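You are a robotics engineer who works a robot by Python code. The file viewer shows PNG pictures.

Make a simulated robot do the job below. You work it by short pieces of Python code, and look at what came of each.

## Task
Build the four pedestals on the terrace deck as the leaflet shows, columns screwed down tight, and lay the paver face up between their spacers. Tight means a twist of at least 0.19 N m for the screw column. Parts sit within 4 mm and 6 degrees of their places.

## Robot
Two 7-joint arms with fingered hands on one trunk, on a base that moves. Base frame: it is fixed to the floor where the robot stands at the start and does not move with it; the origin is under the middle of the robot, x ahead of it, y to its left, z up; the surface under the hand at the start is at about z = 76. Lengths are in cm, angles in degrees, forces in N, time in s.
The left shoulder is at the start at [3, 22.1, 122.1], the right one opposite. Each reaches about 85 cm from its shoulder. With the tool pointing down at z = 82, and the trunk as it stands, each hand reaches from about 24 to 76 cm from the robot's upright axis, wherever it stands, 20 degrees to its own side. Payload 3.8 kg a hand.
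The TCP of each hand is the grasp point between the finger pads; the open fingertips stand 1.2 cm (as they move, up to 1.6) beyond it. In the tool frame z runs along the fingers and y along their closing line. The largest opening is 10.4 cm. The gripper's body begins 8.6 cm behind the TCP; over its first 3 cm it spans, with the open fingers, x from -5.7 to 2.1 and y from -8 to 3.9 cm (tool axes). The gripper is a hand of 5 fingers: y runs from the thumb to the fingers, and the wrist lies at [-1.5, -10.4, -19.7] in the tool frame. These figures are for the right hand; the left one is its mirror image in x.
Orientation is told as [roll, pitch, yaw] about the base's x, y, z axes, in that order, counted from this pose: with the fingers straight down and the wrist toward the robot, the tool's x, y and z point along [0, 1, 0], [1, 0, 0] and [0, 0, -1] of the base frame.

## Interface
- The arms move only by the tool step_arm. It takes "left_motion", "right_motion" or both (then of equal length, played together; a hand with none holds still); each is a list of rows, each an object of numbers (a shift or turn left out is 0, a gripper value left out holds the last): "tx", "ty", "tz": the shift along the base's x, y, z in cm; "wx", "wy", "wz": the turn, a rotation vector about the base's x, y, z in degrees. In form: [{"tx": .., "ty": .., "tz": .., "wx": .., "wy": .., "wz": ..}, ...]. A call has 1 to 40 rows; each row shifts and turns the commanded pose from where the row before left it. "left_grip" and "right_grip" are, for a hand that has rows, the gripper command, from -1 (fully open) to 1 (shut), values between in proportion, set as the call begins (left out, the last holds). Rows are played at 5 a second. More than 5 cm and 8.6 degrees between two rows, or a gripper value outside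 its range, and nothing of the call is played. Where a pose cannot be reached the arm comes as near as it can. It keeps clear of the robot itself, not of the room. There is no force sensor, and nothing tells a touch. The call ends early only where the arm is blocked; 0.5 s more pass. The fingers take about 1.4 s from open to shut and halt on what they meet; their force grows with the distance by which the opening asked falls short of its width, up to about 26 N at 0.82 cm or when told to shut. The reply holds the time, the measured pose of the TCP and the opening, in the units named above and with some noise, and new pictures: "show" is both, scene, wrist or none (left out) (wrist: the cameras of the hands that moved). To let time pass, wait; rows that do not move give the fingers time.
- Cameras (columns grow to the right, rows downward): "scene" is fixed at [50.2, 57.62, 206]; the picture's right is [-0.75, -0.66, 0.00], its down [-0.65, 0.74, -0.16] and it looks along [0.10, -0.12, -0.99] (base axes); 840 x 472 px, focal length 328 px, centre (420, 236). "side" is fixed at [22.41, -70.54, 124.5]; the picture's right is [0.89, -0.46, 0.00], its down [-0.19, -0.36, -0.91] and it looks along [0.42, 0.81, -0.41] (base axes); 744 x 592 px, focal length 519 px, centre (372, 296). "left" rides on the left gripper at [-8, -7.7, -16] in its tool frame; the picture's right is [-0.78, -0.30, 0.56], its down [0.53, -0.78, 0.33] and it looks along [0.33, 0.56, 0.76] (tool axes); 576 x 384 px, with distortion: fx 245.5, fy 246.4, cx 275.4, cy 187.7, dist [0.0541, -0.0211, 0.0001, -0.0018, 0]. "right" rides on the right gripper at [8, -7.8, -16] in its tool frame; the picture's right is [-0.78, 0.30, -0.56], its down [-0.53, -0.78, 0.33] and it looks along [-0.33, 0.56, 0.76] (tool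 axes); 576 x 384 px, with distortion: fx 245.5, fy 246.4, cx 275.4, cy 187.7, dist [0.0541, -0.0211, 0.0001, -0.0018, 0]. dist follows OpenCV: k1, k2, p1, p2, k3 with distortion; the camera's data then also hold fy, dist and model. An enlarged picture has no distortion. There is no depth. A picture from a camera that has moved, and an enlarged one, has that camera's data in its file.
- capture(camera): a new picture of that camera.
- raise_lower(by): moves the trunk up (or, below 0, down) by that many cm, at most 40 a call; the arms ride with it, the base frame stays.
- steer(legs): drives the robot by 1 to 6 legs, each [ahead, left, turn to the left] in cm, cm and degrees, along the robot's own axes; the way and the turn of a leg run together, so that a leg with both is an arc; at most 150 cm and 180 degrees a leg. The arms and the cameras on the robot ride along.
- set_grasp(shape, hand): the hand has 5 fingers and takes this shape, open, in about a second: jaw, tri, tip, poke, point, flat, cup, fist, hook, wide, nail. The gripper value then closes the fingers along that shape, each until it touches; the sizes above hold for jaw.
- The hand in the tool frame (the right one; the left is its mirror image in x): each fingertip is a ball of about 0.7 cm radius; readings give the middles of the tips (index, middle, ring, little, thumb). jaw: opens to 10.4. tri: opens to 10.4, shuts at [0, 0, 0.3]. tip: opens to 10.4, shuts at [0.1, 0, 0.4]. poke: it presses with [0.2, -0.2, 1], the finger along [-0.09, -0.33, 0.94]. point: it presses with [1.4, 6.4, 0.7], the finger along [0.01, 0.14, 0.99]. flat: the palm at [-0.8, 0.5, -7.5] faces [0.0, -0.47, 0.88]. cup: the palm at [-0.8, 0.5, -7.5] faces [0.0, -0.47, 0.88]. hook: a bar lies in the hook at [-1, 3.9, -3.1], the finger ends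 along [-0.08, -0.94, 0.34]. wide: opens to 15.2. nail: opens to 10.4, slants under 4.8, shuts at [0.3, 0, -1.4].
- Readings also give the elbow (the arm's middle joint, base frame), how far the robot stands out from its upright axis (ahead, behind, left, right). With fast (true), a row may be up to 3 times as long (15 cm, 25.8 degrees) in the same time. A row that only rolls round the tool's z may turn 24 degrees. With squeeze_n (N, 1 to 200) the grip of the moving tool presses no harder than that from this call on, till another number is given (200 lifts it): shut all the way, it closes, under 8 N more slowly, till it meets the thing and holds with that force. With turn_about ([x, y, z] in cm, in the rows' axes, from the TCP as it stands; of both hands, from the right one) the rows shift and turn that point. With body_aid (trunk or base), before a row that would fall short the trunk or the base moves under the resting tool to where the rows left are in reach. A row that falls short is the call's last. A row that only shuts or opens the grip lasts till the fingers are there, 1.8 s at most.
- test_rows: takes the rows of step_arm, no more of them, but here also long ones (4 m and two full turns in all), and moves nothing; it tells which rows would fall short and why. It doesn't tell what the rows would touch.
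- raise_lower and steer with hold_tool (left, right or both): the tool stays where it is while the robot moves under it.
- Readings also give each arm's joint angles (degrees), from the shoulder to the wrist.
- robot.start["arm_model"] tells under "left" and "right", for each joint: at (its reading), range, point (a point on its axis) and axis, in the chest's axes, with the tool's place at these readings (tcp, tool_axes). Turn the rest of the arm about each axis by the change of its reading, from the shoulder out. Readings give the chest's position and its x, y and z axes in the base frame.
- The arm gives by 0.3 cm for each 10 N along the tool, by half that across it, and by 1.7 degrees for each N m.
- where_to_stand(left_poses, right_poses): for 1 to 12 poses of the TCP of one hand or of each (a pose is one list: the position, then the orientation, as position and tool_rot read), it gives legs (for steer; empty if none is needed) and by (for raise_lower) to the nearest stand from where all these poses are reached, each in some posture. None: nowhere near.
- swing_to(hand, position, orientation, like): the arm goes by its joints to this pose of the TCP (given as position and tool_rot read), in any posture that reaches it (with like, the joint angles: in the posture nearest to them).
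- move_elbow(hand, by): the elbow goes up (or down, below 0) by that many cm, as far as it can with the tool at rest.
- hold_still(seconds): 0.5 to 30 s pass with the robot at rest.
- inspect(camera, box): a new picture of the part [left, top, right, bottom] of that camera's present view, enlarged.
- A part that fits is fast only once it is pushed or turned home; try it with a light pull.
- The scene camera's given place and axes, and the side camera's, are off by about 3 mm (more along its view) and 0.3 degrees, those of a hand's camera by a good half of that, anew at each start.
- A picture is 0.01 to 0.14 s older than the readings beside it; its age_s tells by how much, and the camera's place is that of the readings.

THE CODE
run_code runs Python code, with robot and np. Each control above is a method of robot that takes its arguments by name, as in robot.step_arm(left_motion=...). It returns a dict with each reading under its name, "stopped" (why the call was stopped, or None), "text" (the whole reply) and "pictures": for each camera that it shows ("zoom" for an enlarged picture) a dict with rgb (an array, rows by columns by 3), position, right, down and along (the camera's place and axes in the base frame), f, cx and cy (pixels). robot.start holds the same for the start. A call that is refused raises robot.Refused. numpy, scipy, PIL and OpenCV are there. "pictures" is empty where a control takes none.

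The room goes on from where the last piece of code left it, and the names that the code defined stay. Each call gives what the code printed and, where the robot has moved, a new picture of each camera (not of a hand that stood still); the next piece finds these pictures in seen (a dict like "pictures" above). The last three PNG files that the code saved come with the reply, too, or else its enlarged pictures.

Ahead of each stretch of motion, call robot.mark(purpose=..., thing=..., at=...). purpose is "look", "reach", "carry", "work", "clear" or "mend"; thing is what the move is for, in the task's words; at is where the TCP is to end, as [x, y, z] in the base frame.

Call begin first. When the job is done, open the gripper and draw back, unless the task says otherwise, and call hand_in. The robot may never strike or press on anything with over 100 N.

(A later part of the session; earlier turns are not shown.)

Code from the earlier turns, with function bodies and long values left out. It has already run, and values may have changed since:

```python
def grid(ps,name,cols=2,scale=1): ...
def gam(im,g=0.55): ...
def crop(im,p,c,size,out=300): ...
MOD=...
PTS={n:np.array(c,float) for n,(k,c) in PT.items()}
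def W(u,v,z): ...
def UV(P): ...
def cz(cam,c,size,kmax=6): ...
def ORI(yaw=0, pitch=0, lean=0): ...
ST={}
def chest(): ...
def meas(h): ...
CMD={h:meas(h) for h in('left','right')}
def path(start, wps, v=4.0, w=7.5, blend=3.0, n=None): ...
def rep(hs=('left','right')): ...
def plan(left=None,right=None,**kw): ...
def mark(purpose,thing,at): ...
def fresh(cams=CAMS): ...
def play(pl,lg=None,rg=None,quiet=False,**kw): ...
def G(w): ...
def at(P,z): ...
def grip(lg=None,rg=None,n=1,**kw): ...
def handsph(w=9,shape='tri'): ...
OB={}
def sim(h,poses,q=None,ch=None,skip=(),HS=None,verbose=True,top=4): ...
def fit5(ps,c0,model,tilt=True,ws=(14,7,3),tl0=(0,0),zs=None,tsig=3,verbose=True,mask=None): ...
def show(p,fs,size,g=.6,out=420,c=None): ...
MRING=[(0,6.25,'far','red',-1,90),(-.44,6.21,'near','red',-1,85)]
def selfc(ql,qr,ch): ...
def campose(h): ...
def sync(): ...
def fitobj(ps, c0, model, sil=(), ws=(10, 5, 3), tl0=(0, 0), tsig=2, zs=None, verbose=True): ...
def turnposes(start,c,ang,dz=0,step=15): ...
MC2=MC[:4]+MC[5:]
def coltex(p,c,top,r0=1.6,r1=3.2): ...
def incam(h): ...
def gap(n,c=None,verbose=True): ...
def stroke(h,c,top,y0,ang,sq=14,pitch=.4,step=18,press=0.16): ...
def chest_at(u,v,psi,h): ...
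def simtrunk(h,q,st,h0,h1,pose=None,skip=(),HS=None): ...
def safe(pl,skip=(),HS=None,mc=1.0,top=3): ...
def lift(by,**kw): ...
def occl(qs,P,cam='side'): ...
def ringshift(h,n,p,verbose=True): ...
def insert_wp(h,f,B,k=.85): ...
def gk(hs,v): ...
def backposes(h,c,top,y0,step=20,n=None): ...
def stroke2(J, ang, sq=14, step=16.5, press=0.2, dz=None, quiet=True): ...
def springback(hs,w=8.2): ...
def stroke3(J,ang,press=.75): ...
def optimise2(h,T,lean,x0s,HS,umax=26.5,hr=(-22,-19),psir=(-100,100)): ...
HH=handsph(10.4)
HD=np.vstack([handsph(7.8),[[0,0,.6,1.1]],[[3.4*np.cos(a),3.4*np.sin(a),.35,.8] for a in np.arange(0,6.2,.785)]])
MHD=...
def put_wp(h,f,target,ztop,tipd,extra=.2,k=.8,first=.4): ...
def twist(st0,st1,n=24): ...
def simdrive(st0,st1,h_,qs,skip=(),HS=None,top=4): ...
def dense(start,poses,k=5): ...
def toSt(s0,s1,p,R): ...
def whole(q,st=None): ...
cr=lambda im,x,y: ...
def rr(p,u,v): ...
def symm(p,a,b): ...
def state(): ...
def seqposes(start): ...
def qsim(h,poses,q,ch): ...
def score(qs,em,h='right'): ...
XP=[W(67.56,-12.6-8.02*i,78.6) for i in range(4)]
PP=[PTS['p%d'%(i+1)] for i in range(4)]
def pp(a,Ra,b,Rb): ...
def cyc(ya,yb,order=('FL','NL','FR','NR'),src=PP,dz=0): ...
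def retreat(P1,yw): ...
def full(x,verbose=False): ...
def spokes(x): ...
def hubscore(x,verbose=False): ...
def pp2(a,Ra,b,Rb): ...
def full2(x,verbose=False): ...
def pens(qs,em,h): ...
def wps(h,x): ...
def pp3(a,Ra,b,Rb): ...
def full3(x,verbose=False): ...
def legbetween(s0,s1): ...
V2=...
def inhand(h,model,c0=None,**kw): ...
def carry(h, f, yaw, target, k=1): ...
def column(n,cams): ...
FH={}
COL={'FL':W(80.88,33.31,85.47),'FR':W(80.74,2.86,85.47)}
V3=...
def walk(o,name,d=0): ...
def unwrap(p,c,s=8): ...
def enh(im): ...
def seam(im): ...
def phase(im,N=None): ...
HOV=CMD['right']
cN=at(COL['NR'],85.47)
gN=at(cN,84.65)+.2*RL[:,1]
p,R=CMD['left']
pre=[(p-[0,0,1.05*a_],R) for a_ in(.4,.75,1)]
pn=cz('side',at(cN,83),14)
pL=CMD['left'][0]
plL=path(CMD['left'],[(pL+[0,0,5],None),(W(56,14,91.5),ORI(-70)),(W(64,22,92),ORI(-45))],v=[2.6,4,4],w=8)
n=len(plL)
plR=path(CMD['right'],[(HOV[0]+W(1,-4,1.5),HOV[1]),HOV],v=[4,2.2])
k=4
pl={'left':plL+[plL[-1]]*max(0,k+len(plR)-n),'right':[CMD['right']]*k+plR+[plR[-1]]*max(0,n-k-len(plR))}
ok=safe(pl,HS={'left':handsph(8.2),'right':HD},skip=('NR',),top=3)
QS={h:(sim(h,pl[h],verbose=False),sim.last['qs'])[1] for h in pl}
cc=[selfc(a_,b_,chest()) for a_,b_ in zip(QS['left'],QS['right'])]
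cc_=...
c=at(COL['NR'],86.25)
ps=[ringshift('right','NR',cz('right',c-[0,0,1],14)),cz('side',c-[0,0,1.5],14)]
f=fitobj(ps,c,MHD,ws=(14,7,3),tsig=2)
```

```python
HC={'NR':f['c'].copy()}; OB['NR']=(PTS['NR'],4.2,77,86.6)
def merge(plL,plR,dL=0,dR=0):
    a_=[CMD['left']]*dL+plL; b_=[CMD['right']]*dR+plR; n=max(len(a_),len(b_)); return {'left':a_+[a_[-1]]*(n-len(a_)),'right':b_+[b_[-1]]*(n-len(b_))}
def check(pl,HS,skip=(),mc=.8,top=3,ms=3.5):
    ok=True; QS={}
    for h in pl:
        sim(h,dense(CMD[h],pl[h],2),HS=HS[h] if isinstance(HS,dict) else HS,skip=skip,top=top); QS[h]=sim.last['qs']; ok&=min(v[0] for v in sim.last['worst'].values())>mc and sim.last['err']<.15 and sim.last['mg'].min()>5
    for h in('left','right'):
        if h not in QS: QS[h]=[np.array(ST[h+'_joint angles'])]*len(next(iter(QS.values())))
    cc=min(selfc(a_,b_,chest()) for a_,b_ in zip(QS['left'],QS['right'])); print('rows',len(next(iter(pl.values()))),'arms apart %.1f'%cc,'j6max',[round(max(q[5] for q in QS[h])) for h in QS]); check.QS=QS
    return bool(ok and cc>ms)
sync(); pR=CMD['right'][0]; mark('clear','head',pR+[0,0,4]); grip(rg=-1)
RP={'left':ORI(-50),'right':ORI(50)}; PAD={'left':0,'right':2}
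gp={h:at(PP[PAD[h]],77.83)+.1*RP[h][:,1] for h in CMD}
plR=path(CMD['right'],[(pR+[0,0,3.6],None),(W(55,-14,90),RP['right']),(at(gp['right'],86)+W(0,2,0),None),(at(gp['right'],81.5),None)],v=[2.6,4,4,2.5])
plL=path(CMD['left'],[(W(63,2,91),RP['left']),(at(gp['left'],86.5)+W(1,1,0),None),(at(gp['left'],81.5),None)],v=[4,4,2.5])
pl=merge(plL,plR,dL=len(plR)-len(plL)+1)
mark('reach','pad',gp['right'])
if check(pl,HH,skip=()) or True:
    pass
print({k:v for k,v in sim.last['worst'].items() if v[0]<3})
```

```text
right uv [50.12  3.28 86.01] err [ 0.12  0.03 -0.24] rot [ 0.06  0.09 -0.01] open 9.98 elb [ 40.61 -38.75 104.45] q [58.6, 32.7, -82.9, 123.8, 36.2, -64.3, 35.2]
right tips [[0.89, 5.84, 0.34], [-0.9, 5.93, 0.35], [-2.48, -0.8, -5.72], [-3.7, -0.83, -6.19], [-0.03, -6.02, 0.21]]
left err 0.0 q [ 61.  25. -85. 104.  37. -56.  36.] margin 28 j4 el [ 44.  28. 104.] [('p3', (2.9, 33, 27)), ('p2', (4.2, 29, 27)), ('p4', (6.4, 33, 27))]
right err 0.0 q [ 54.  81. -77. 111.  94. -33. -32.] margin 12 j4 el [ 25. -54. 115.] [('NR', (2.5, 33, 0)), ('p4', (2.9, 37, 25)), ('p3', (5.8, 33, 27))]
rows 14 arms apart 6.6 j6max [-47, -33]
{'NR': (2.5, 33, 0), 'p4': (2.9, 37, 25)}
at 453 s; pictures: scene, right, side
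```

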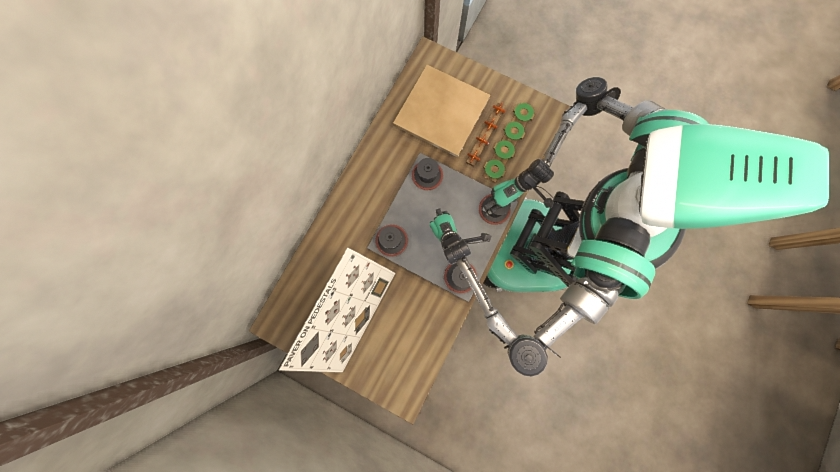

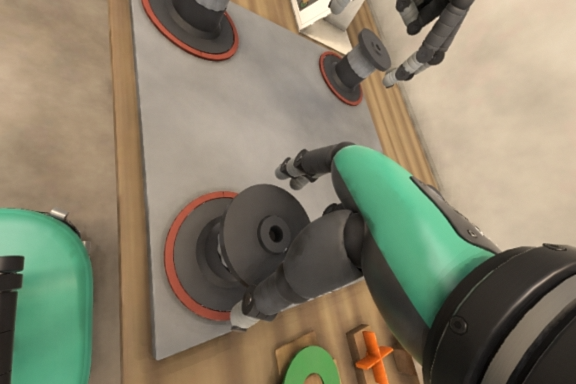

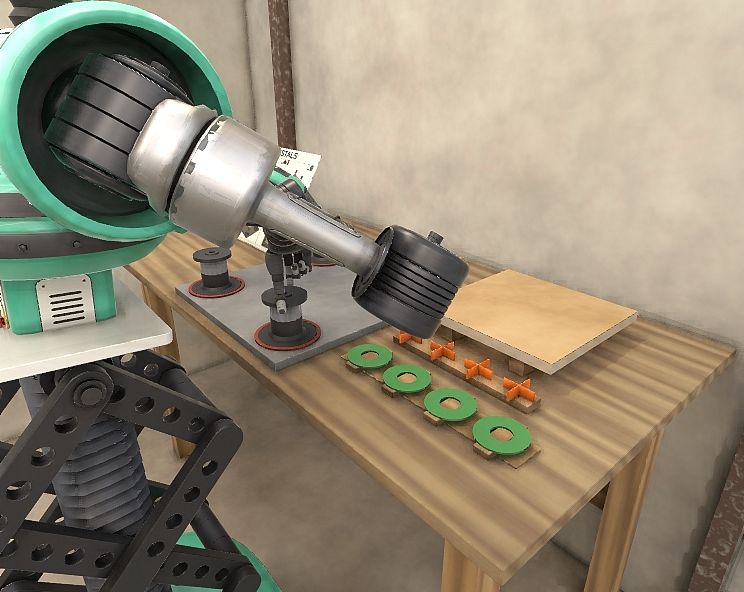

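```python
for n in('FR','FL','NR','NL'): OB[n]=(UV(PTS[n]),4.2,77,86.6)
for i in range(4): OB['p%d'%(i+1)]=(UV(PP[i]),4.0,76,77.55); OB['x%d'%(i+1)]=(UV(XP[i]),2.8,76,79.1)
ok=check(pl,HH,top=5)
for h in CMD: sim(h,[(gp[h],RP[h])],q=check.QS[h][-1],HS=handsph(9.6),top=6)
```

```text
left err 0.0 q [ 61.  25. -85. 104.  37. -56.  36.] margin 28 j4 el [ 44.  28. 104.] [('NR', (3.0, 29, 18)), ('p2', (3.2, 33, 27)), ('p1', (3.4, 29, 27)), ('x1', (3.8, 37, 27)), ('x2', (3.8, 37, 27))]
right err 0.0 q [ 54.  81. -77. 111.  94. -33. -32.] margin 12 j4 el [ 25. -54. 115.] [('NR', (0.9, 29, 0)), ('x3', (2.9, 37, 27)), ('p2', (3.2, 33, 27)), ('p3', (3.4, 29, 25)), ('p4', (3.6, 29, 25))]
rows 14 arms apart 6.6 j6max [-47, -33]
left err 0.0 q [ 58.  24. -87.  99.  33. -52.  36.] margin 44 j4 el [ 43.  28. 103.] [('p1', (0.7, 29, 0)), ('p2', (0.8, 33, 0)), ('x1', (1.8, 43, 0)), ('x2', (2.7, 36, 0)), ('NR', (4.2, 20, 0)), ('deck', (5.4, 27, 0))]
right err 0.0 q [ 51.  77. -79. 106.  93. -29. -35.] margin 37 j4 el [ 26. -53. 114.] [('p3', (0.7, 29, 0)), ('p2', (0.8, 33, 0)), ('p4', (1.6, 29, 0)), ('x3', (1.8, 36, 0)), ('x4', (3.3, 43, 0)), ('x2', (4.7, 36, 0))]
at 453 s; pictures: none, as the robot has not moved
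```

```python
if ok: play(pl,lg=G(9.7),rg=G(9.7)); sync()
MPAD=[(0,4.0,'far','green',-1,95),(0,1.63,'near','green',1,95),(-.3,4.0,'near','green',-1,70),(-.3,1.63,'far','green',1,50)]
def padfit(h,c,extra=(),**kw):
    p=cz(h,c,12); f=fitobj([p]+list(extra),c,MPAD,ws=(12,6,3),**{**dict(tsig=.2,zs=.01),**kw}); return f,p
OUT=[]; FP={}
for h in CMD:
    FP[h],p=padfit(h,PP[PAD[h]]); print(h,UV(FP[h]['c']-PP[PAD[h]]).round(2)); OUT.append(show(p,[FP[h]],13,g=.8,out=480))
grid(OUT,'a.png',2)
```

```text
left uv [ 57.44 -12.59  81.54] err [-0.14  0.03  0.04] rot [-0.27  0.17 -0.21] open 9.63 elb [ 43.79  28.22 105.01] q [62.5, 24.8, -87.0, 104.1, 37.2, -55.4, 37.5]
right uv [ 57.75 -31.64  81.45] err [ 0.2  -0.19 -0.05] rot [-0.47 -0.26  0.29] open 9.35 elb [ 25.28 -53.63 115.04] q [52.9, 80.7, -76.0, 110.5, 93.4, -32.6, -32.7]
uv [ 57.66 -12.48  77.52] tilt [0.01 0.1 ] inl 185 192
left [ 0.15  0.07 -0.01]
uv [ 57.47 -31.51  77.5 ] tilt [0.   0.44] inl 199 200
right [-0.01  0.02 -0.02]
at 457 s; pictures: scene, right, left, side, a.png
```

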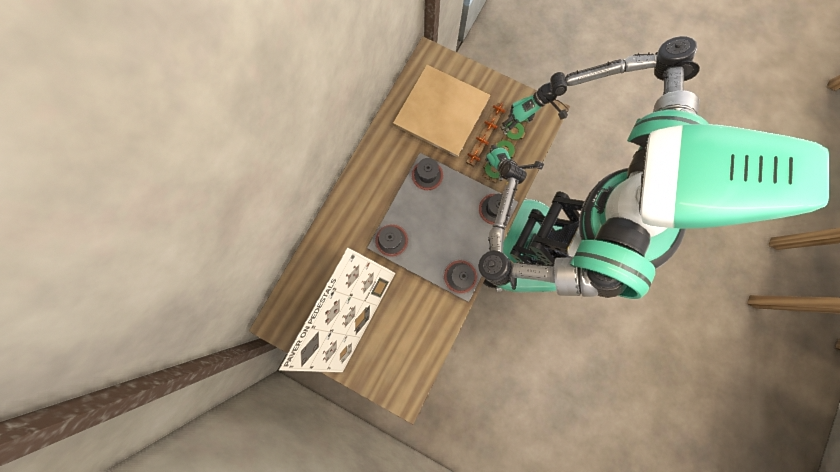

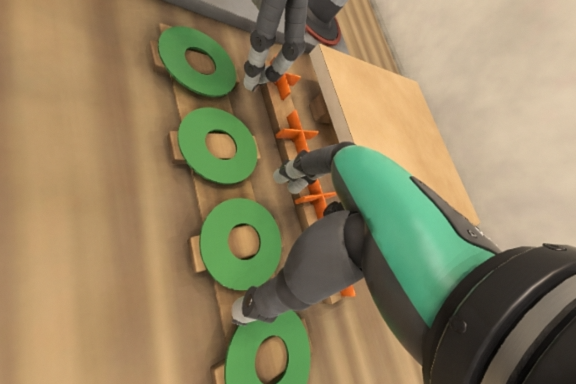

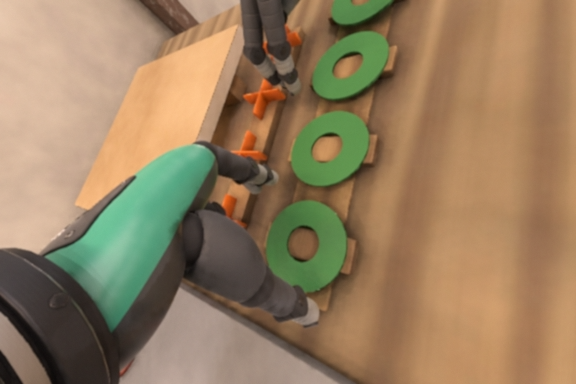

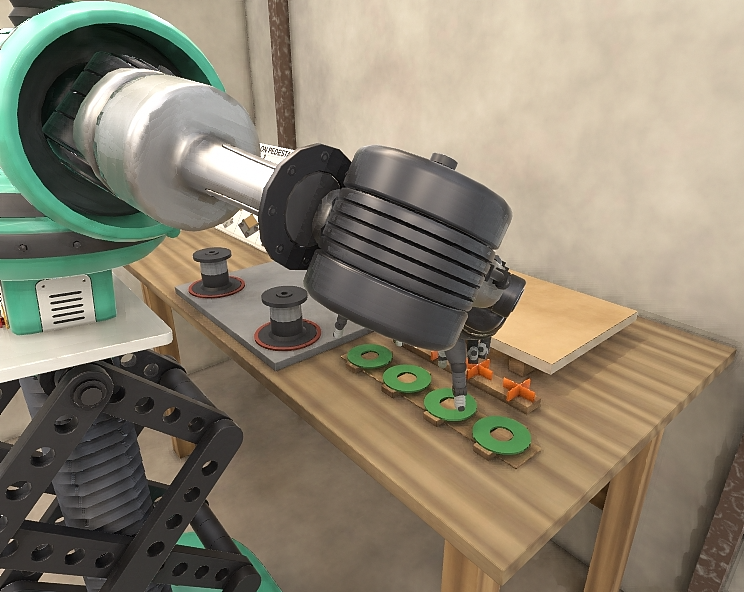

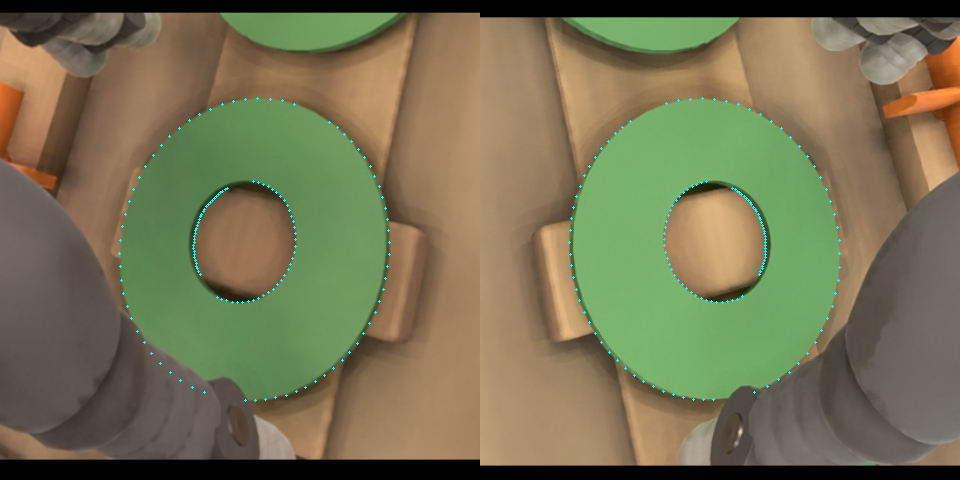

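```python
V4=dict(x2r=cz('right',XP[1],9),x2l=cz('left',XP[1],9),x3l=cz('left',XP[2],9),x3r=cz('right',XP[2],9),pavl=cz('left',W(82,-20,81),36),pavr=cz('right',W(82,-20,81),36))
gp={h:at(.6*FP[h]['c']+.4*PP[PAD[h]],77.84)+.1*RP[h][:,1] for h in CMD}
pl=plan(**{h:[(at(gp[h],80),RP[h]),(gp[h],None)] for h in CMD},v=1.5,blend=0)
play(pl); fresh(('left','right'))
def tipsw(h):
    p,R=meas(h); return np.array(ST[h+'_fingertips'])@R.T+p
OUT=[]
for h in CMD:
    f,p=padfit(h,PP[PAD[h]],zs=None); print(h,'pad in hand',(campose(h)[1].T@(f['c']-campose(h)[0])).round(2),'tips z',tipsw(h)[[0,1,4],2].round(2),'campose z',campose(h)[0][2].round(2))
    OUT+=[show(p,[f],13,g=.8,out=480),gam(crop(*(lambda q:(q['rgb'],q))(cz('side',PP[PAD[h]],13)),PP[PAD[h]],13,480),.8)]
grid(OUT,'a.png',4)
```

```text
left uv [ 57.49 -12.77  77.87] err [-0.18 -0.19  0.03] rot [ 0.12 -0.29 -0.21] open 9.63 elb [ 43.15  27.57 103.22] q [59.2, 23.4, -88.4, 99.5, 33.3, -51.7, 37.3]
right uv [ 57.43 -31.42  77.9 ] err [-0.11  0.03  0.06] rot [ 0.14  0.01 -0.31] open 9.35 elb [ 25.82 -53.06 113.47] q [49.7, 77.5, -77.4, 106.6, 93.1, -28.8, -34.5]
uv [ 57.49 -12.47  77.47] tilt [ 0.02 -0.12] inl 161 168
left pad in hand [ 0.04 -0.14  0.31] tips z [77.35 77.44 77.58] campose z 77.78
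uv [ 57.52 -31.61  77.39] tilt [ 0.03 -0.2 ] inl 165 170
right pad in hand [-0.08 -0.04  0.34] tips z [77.43 77.46 77.74] campose z 77.73
at 458 s; pictures: scene, right, left, side, a.png
```

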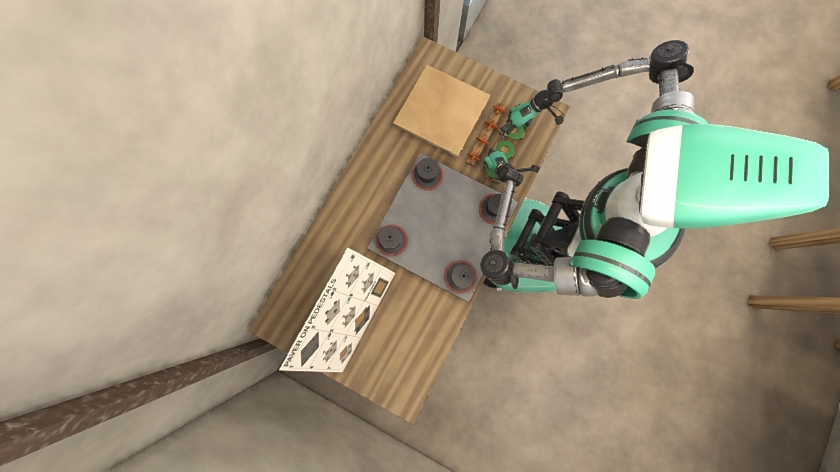

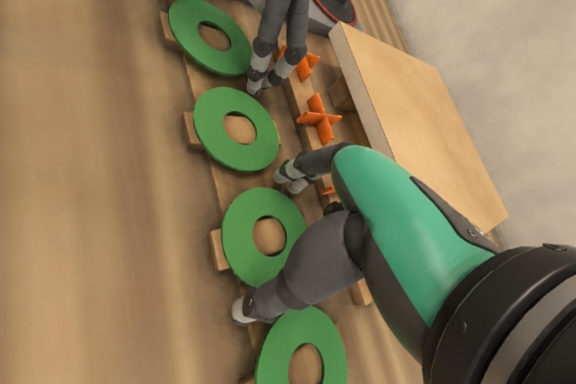

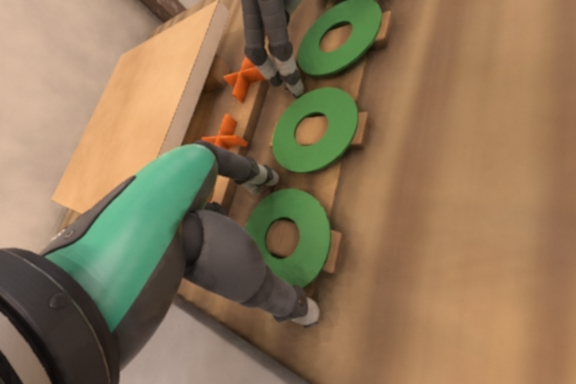

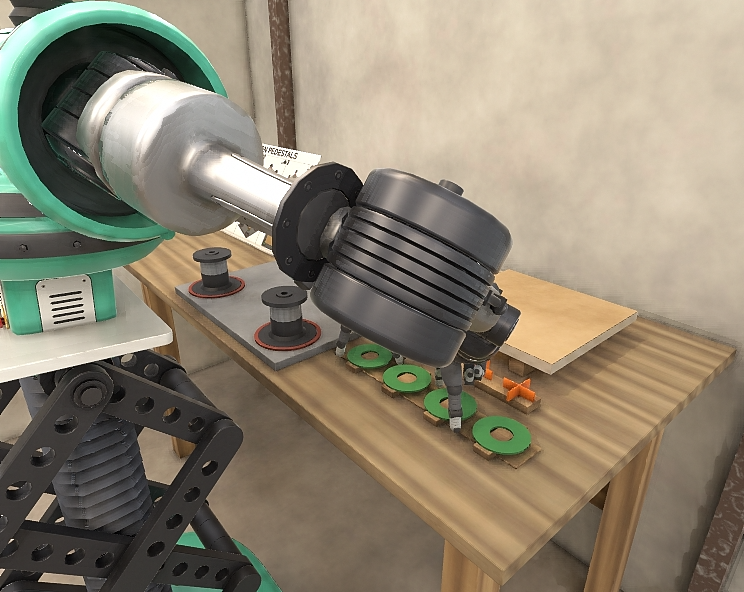

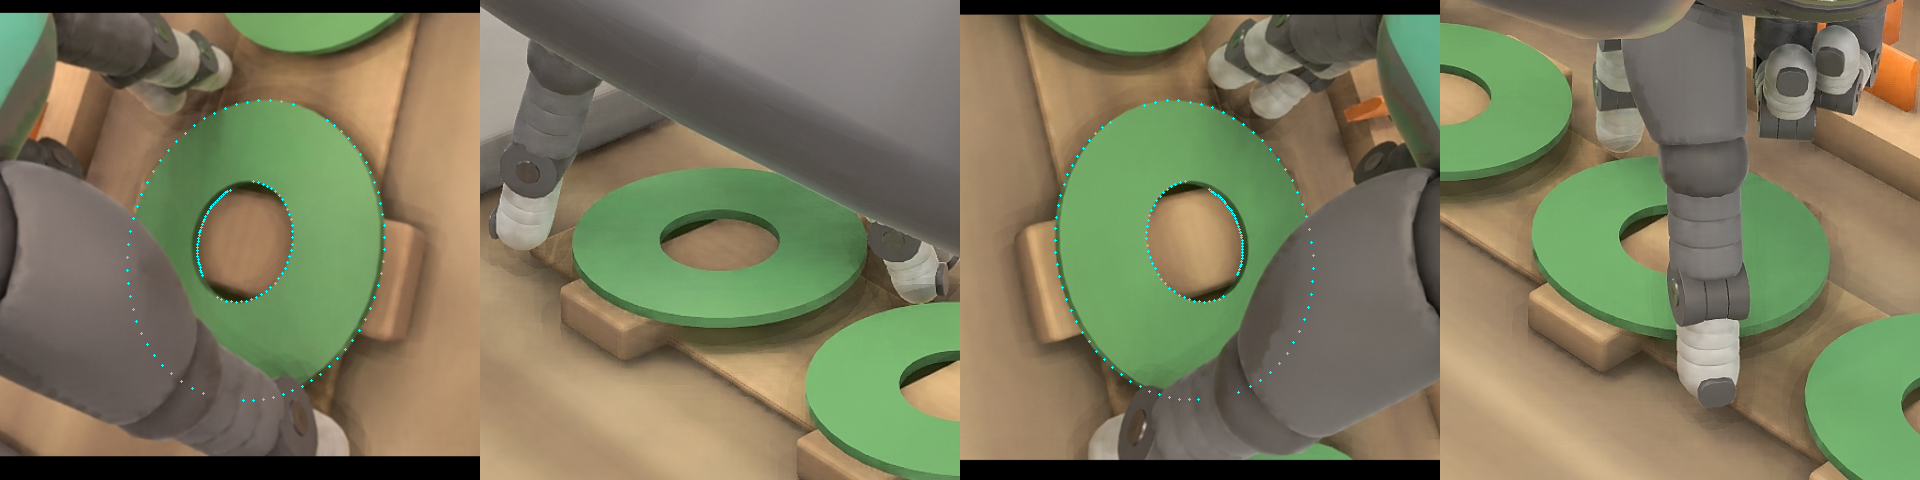

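```python
grip(lg=1,rg=1,squeeze_n=8); fresh(('left','right'))
def padhand(h,out=None):
    p0,R=campose(h); f,p=padfit(h,p0+R@[0,0,.33],zs=None,tsig=3,verbose=False); print(h,'in hand',(R.T@(f['c']-p0)).round(2),'tilt',np.degrees(f['tl']).round(1),f['n'],f['N'])
    if out is not None: out.append(show(p,[f],13,g=.8,out=480))
    return f
OUT=[]; FP={h:padhand(h,OUT) for h in CMD}
if all(7.0<ST[h+'_opening']<8.2 and np.degrees(np.linalg.norm(FP[h]['tl']))<4 for h in CMD):
    mark('carry','pad',at(PTS['FR'],87))
    play(plan(**{h:[(CMD[h][0]+[0,0,3.5],None)] for h in CMD},v=1.4)); sync()
    FP={h:padhand(h,OUT) for h in CMD}; print([ST[h+'_fingertips'] for h in CMD])
grid(OUT,'a.png',4)
```

```text
left uv [ 57.5  -12.75  77.9 ] err [-0.16 -0.17  0.06] rot [ 0.04 -0.36 -0.11] open 7.78 elb [ 43.15  27.57 103.22] q [59.2, 23.4, -88.4, 99.5, 33.3, -51.7, 37.3]
right uv [ 57.42 -31.39  77.89] err [-0.11  0.05  0.05] rot [ 0.14  0.01 -0.31] open 7.15 elb [ 25.82 -53.06 113.47] q [49.7, 77.5, -77.4, 106.6, 93.0, -28.7, -34.5]
left tips [[-0.82, 4.84, 0.52], [0.91, 4.54, 0.45], [2.48, -0.7, -6.03], [3.53, -0.78, -6.64], [-0.1, -4.32, 0.32]]
right tips [[0.92, 4.37, 0.41], [-0.92, 4.38, 0.47], [-2.55, -0.73, -6.09], [-3.62, -0.71, -6.75], [0.04, -4.3, 0.29]]
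left in hand [-0.03  0.26  0.3 ] tilt [ 0.2 -0.4] 156 169
right in hand [-0.21  0.11  0.29] tilt [0.3 0.4] 160 167
left uv [ 57.6  -12.78  81.43] err [-0.06 -0.19  0.09] rot [ 0.04 -0.36 -0.21] open 7.78 elb [ 44.05  28.13 104.62] q [62.8, 24.3, -87.5, 103.6, 36.6, -55.2, 37.9]
right uv [ 57.29 -31.31  81.24] err [-0.25  0.13 -0.1 ] rot [ 0.14  0.01 -0.31] open 7.15 elb [ 25.3  -53.67 114.98] q [51.7, 81.0, -75.3, 111.2, 92.9, -32.2, -31.6]
left in hand [-0.02  0.24  0.34] tilt [ 0.8 -0.4] 163 171
right in hand [-0.22  0.12  0.31] tilt [0.4 0.8] 159 169
[[[-0.82, 4.84, 0.52], [0.91, 4.54, 0.45], [2.54, -0.46, -6.63], [3.62, -0.53, -7.05], [-0.1, -4.32, 0.32]], [[0.92, 4.37, 0.41], [-0.92, 4.38, 0.47], [-2.51, -0.55, -6.61], [-3.7, -0.54, -7.03], [0.04, -4.3, 0.29]]]
at 461 s; pictures: scene, right, left, side, a.png
```

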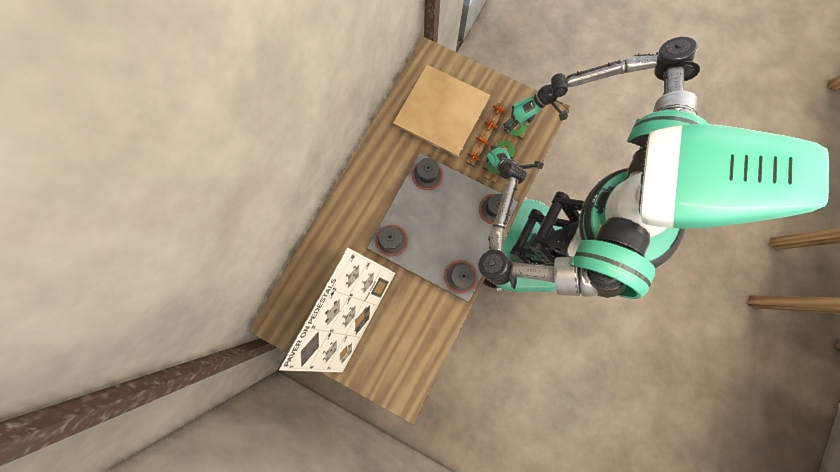

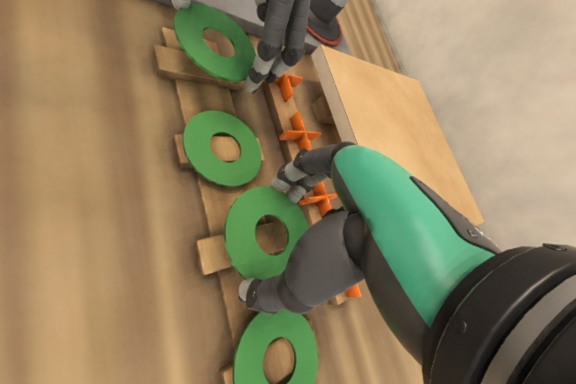

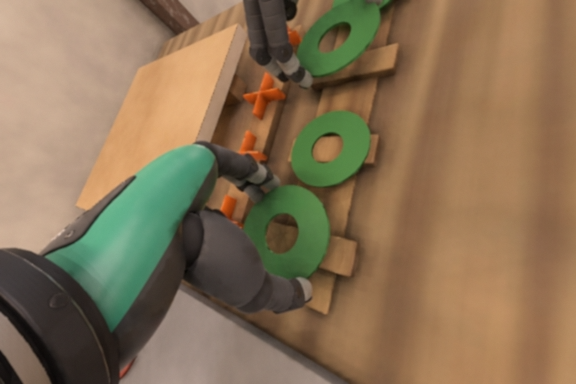

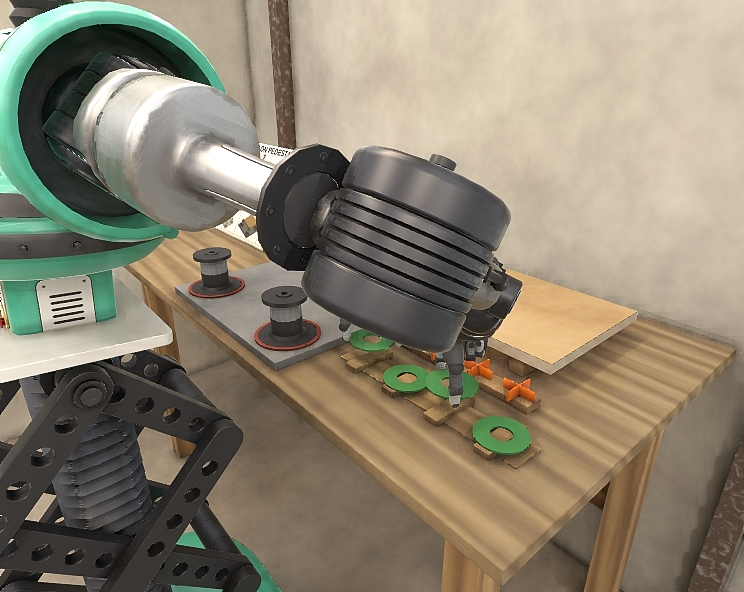

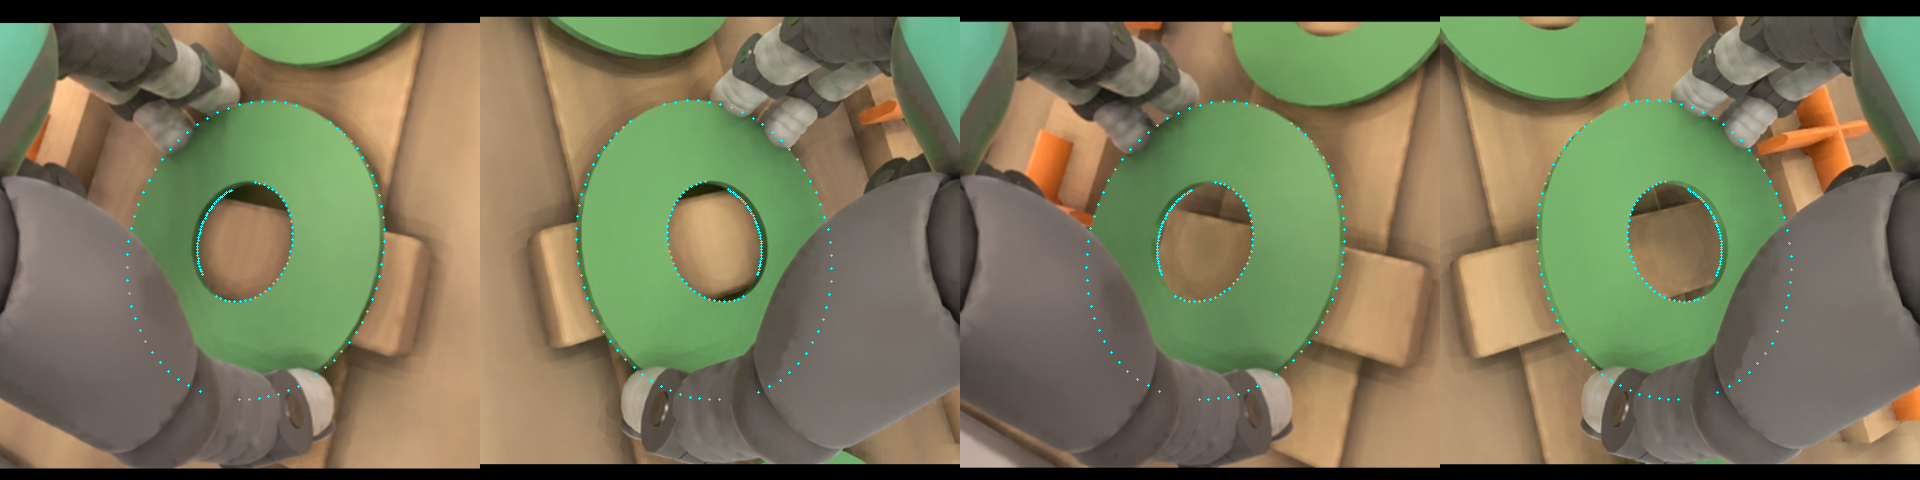

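```python
HC.update(FL=W(80.82,33.31,86.25),FR=W(80.70,2.96,86.25)); del OB['p1'],OB['p3']
PED={'left':'FL','right':'FR'}; YW={'left':-20,'right':38}
for h in CMD: FP[h]['c']=CMD[h][0]+CMD[h][1]@(campose(h)[1].T@(FP[h]['c']-campose(h)[0]))
T={h:carry(h,FP[h],YW[h],at(HC[PED[h]],87.7),.5) for h in CMD}
plL=path(CMD['left'],[(W(60,-11,88),None),(W(66,6,90.5),ORI(-38)),(T['left'][0]+W(-1.5,-3,1.8),T['left'][1]),T['left']],v=[3.5,4.2,4.2,2])
plR=path(CMD['right'],[(W(59,-30,86.5),None),(W(72,-12,90),ORI(43)),(T['right'][0]+W(-1.5,-2.5,1.8),T['right'][1]),T['right']],v=[3.5,4.2,4.2,2])
pl=merge(plL,plR,dR=max(0,len(plL)-len(plR)))
HP=np.vstack([handsph(7.6)]+[[3.4*np.cos(a_),3.4*np.sin(a_),.4,.6] for a_ in np.arange(0,6.28,.785)])
if check(pl,HP,mc=.5,top=4): play(pl); sync()
MHU=[(0,4.19,'near','log',0,70),(-.8,4.19,'near','log',0,60)]
OUT=[]; REL={}
for h in CMD:
    f=padhand(h); p=cz(h,f['c'],12); n=PED[h]; print(UV(f['c']).round(2))
    fr=fit5([cz(h,PTS[n],17)],PTS[n],MRING,tilt=False,zs=.002,ws=(7,3,2),verbose=False); print('ring off',UV(fr['c']-PTS[n]).round(2),fr['n'])
    OUT+=[gam(crop(p['rgb'],p,f['c'],12,600),.6)]
grid(OUT,'a.png',2)
```

```text
left err 0.0 q [ 71.  54. -71.  64.  87. -46. -15.] margin 31 j4 el [ 39.  41. 112.] [('FL', (0.4, 51, 31)), ('x1', (3.8, 49, 0)), ('p2', (4.1, 33, 0)), ('x2', (5.2, 37, 0))]
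right err 0.0 q [ 76.   4. -75.  51.  62. -51.   7.] margin 27 j2 el [ 48. -25. 110.] [('FR', (0.4, 46, 31)), ('p2', (3.0, 33, 0)), ('p4', (3.4, 51, 3)), ('x3', (3.6, 37, 3))]
rows 16 arms apart 6.7 j6max [-46, -32]
left in hand [-0.02  0.24  0.34] tilt [ 0.8 -0.4] 163 169
[ 57.69 -12.83  80.98]
Traceback (most recent call last):
  File "code160", line 15, in <module>
    fr=fit5([cz(h,PTS[n],17)],PTS[n],MRING,tilt=False,zs=.002,ws=(7,3,2),verbose=False); print('ring off',UV(fr['c']-PTS[n]).round(2),fr['n'])
  File "code33", line 20, in fit5
    s=least_squares(res,x); x=s.x
  File "code33", line 18, in res
    r=pix(x)/fs; r=np.sign(r)*np.sqrt(np.log1p(r*r))
      ~~~^^^
  File "code33", line 15, in pix
    def pix(x): return np.concatenate([((proj(p,circ2(x[:3],m[0],m[1],th,x[3:]))-q)*N).sum(1) for p,m,q,N,th in E if len(th)])
                       ~~~~~~~~~~~~~~^^^^^^^^^^^^^^^^^^^^^^^^^^^^^^^^^^^^^^^^^^^^^^^^^^^^^^^^^^^^^^^^^^^^^^^^^^^^^^^^^^^^^^^^^
ValueError: need at least one array to concatenate
at 461 s; pictures: 1038_zoom.png, 1039_zoom.png, 1040_zoom.png
```

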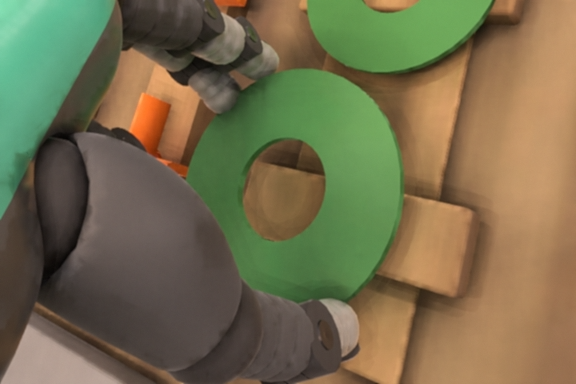

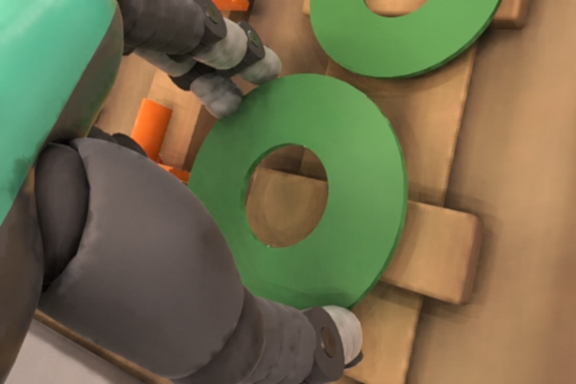

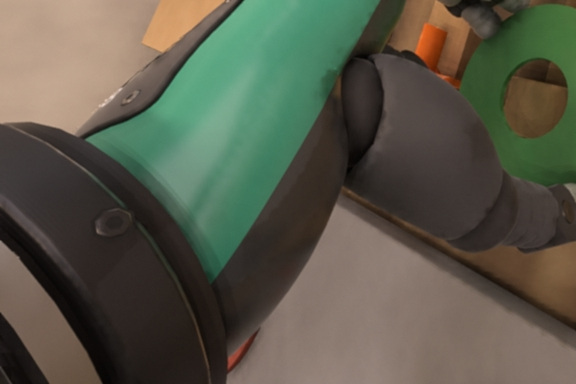

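```python
play(pl); sync()
def padview(h,n,OUT):
    f=padhand(h); p=cz(h,f['c'],12); print(' pad',UV(f['c']).round(2))
    fr=fit5([cz(h,PTS[n],17)],PTS[n],MRING,tilt=False,zs=.002,ws=(7,3,2),verbose=False); print(' ring off',UV(fr['c']-PTS[n]).round(2),fr['n'])
    hd=dict(c=HC[n]+fr['c']-PTS[n],tl=np.zeros(2),model=[(0,4.19,'near','log',0,80),(-.8,4.19,'near','log',0,70),(.3,1.45,'all','log',0),(0,1.45,'near','log',0,80),(.3,.66,'all','log',0)])
    OUT+=[show(p,[hd],11,g=.55,out=640,c=f['c'])]; return f,hd,p
OUT=[]; PV={h:padview(h,PED[h],OUT) for h in CMD}
grid(OUT,'a.png',2)
```

```text
left uv [80.65 33.33 88.11] err [ 0.05 -0.07  0.08] rot [-0.03  0.4   0.29] open 0.0 elb [ 38.84  40.62 112.41] q [70.3, 53.9, -69.9, 64.0, 86.1, -47.3, -14.5]
right uv [80.52  2.98 88.08] err [ 0.05 -0.08  0.07] rot [-0.06  0.25  0.09] open 7.13 elb [ 47.78 -25.26 110.87] q [76.6, 4.7, -77.2, 51.0, 63.9, -50.1, 7.6]
left in hand [-0.65 -0.35 -1.24] tilt [-2.7  1.1] 26 46
 pad [80.   32.91 89.26]
 ring off [-0.15  0.05  0.  ] 56
right in hand [-0.23  0.11  0.29] tilt [0.2 1. ] 157 166
 pad [80.75  2.97 87.73]
 ring off [-0.05  0.12  0.  ] 54
at 465 s; pictures: scene, right, left, side, a.png
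```

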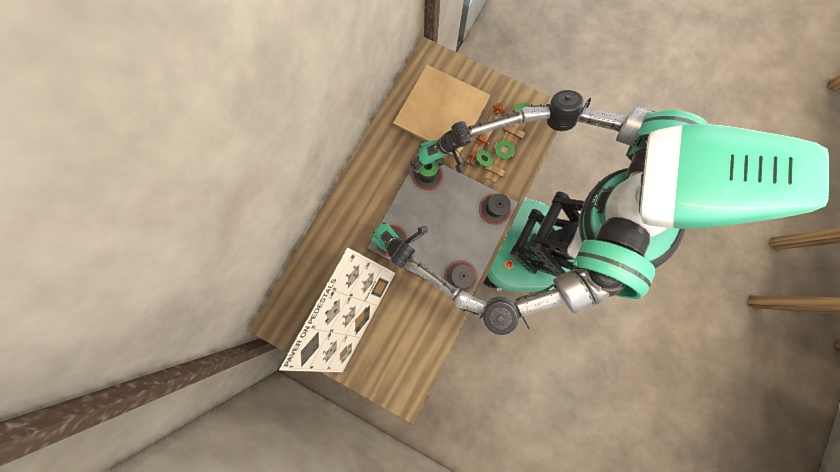

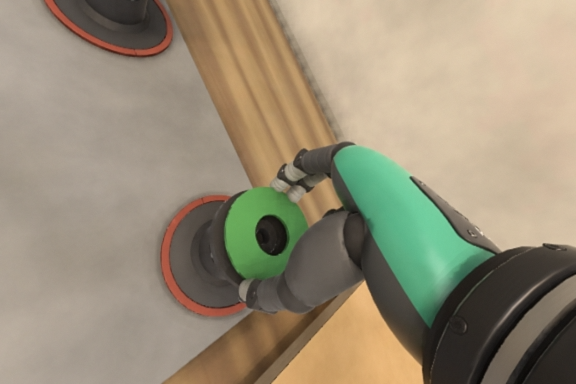

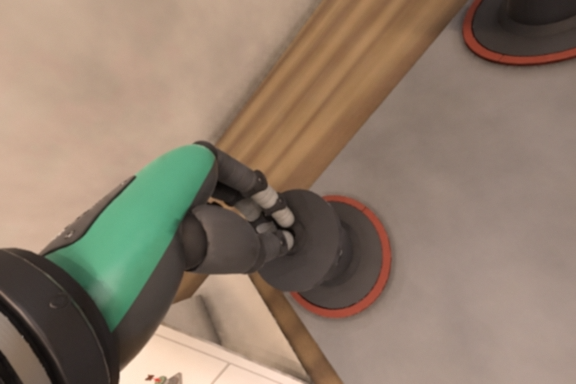

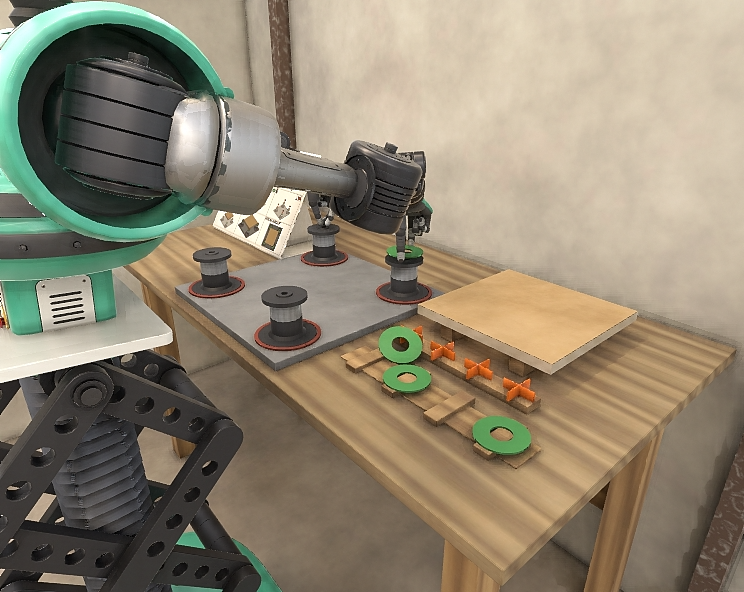

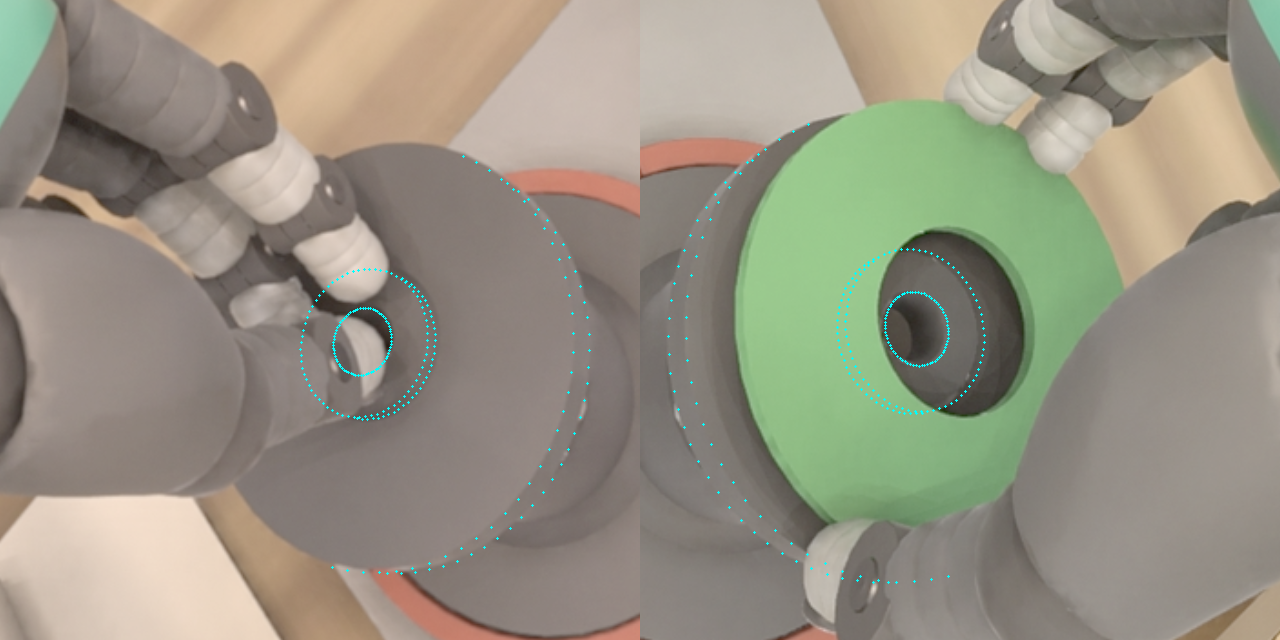

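```python
MHU=[(-.8,4.19,'near','log',0,50),(.3,.66,'far','log',0,80),(.3,1.45,'far','log',-1,50)]
def padrel(h,n,OUT,zh=None,ws=(6,3,2)):
    f=padhand(h); p=cz(h,f['c'],12)
    fr=fit5([cz(h,PTS[n],17)],PTS[n],MRING,tilt=False,zs=.002,ws=(7,3,2),verbose=False); c0=HC[n]+fr['c']-PTS[n]
    hd=fitobj([p],c0,MHU,ws=ws,tsig=.1,zs=.005,verbose=False)
    print(' pad',UV(f['c']).round(2),'head prior',UV(c0).round(2),'head fit',UV(hd['c']).round(2),hd['n'],hd['N'],'pad-head',UV(f['c']-hd['c']).round(2))
    OUT+=[show(p,[hd,f],11,g=.55,out=640,c=f['c'])]; return f,hd,c0
OUT=[]; h='right'; f,hd,c0=padrel(h,'FR',OUT)
tgt=(hd['c']+c0)/2 if np.linalg.norm(hd['c']-c0)<.15 else c0
play(plan(right=put_wp(h,f,tgt,86.98,.3,extra=0,k=.6),v=.45,blend=0)); fresh((h,))
f,hd,c0=padrel(h,'FR',OUT)
p=cz('side',at(HC['FR'],86.6),11); OUT.append(gam(crop(p['rgb'],p,at(HC['FR'],86.6),11,640),.6))
grid(OUT,'a.png',3)
```

```text
right in hand [-0.24  0.11  0.29] tilt [0.2 1. ] 157 166
 pad [80.75  2.98 87.73] head prior [80.65  3.08 86.25] head fit [80.54  3.12 86.25] 108 131 pad-head [ 0.21 -0.15  1.48]
right uv [80.35  3.11 87.37] err [-0.01 -0.06  0.07] rot [-0.03 -0.05 -0.03] open 7.13 elb [ 47.59 -25.02 110.53] q [76.0, 4.7, -77.7, 51.4, 62.5, -49.2, 8.4]
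right in hand [-0.24  0.11  0.29] tilt [0.1 0.2] 157 164
 pad [80.69  2.93 87.08] head prior [80.69  2.85 86.25] head fit [80.57  2.89 86.25] 116 135 pad-head [0.12 0.04 0.83]
at 466 s; pictures: scene, right, side, a.png
```

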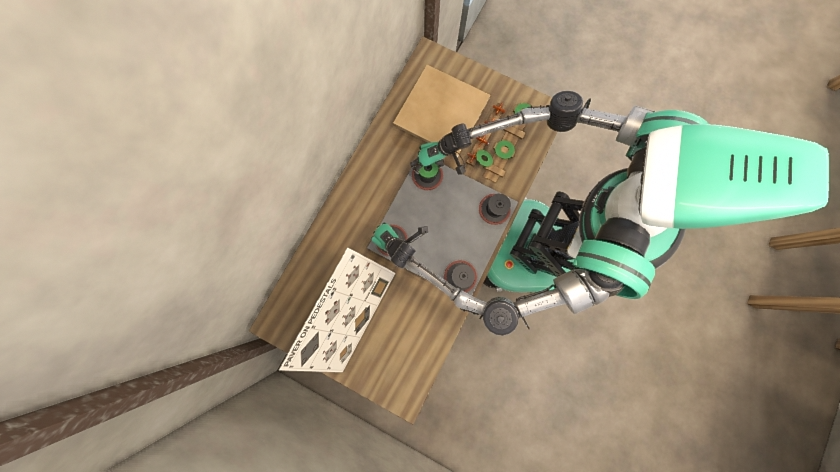

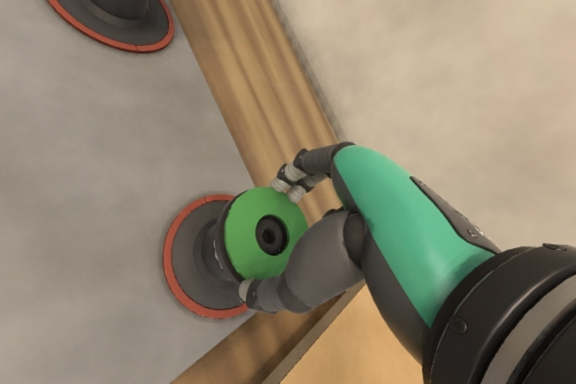

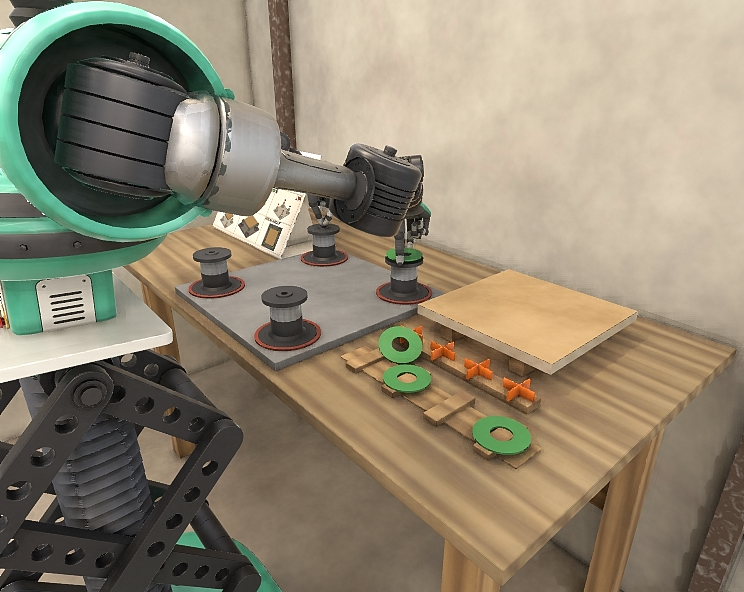

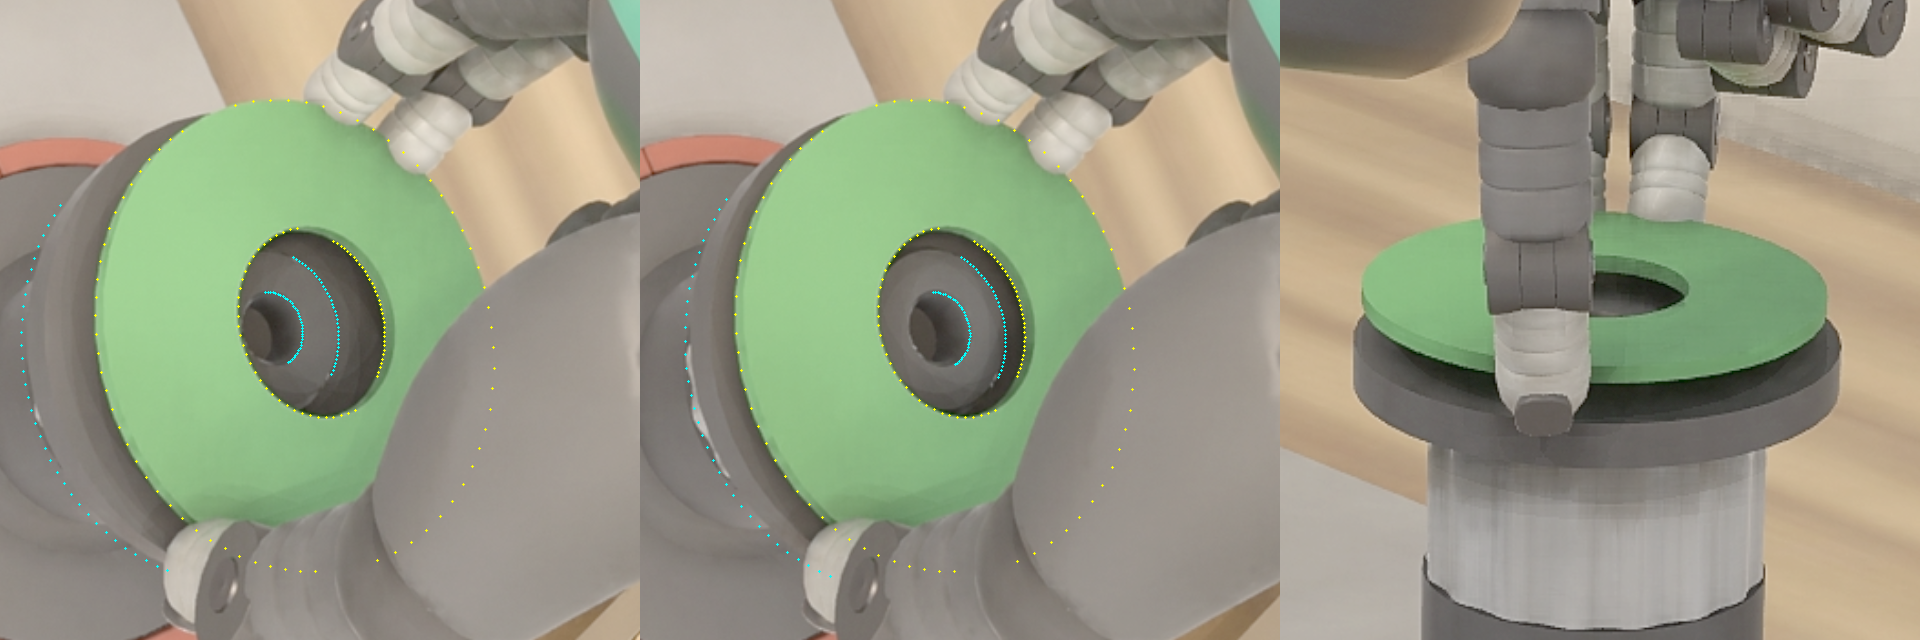

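```python
play(plan(right=[(CMD['right'][0]+W(0,-.02,-.4),None)],v=.25,blend=0)); 
mark('clear','pad',CMD['right'][0]+[0,0,4]); grip(rg=G(9.7)); fresh(('right',))
c=at(HC['FR'],86.55); ps=[ringshift('right','FR',cz('right',c,12)),cz('side',c,11)]
f=fitobj(ps,c,MPAD[:2],ws=(10,5,3),tsig=3)
cf=W(62.5,-14.5,78.5); PF=[cz('side',cf,14),cz('scene',cf,14)]
grid([show(p,[f],11,g=.6,out=480) for p in ps]+[gam(crop(p['rgb'],p,cf,16,480),.8) for p in PF],'a.png',4)
```

```text
right uv [80.45  3.27 87.06] err [0.09 0.13 0.16] rot [ 0.03 -0.13 -0.03] open 7.12 elb [ 47.5  -24.95 110.36] q [75.7, 4.4, -77.7, 50.9, 62.4, -48.7, 8.2]
right uv [80.45  3.28 87.01] err [0.09 0.14 0.11] rot [-0.03 -0.05 -0.03] open 9.6 elb [ 47.5  -24.95 110.36] q [75.6, 4.4, -77.7, 50.8, 62.4, -48.7, 8.2]
right tips [[0.81, 5.51, 0.41], [-0.86, 5.57, 0.35], [-2.46, -0.63, -5.77], [-3.71, -0.83, -6.17], [0.02, -5.6, 0.33]]
right ring shift [ 0.01 -0.1  -0.  ] 47 69
uv [80.67  3.01 86.56] tilt [0.04 0.42] inl 147 148
at 469 s; pictures: scene, right, side, a.png
```

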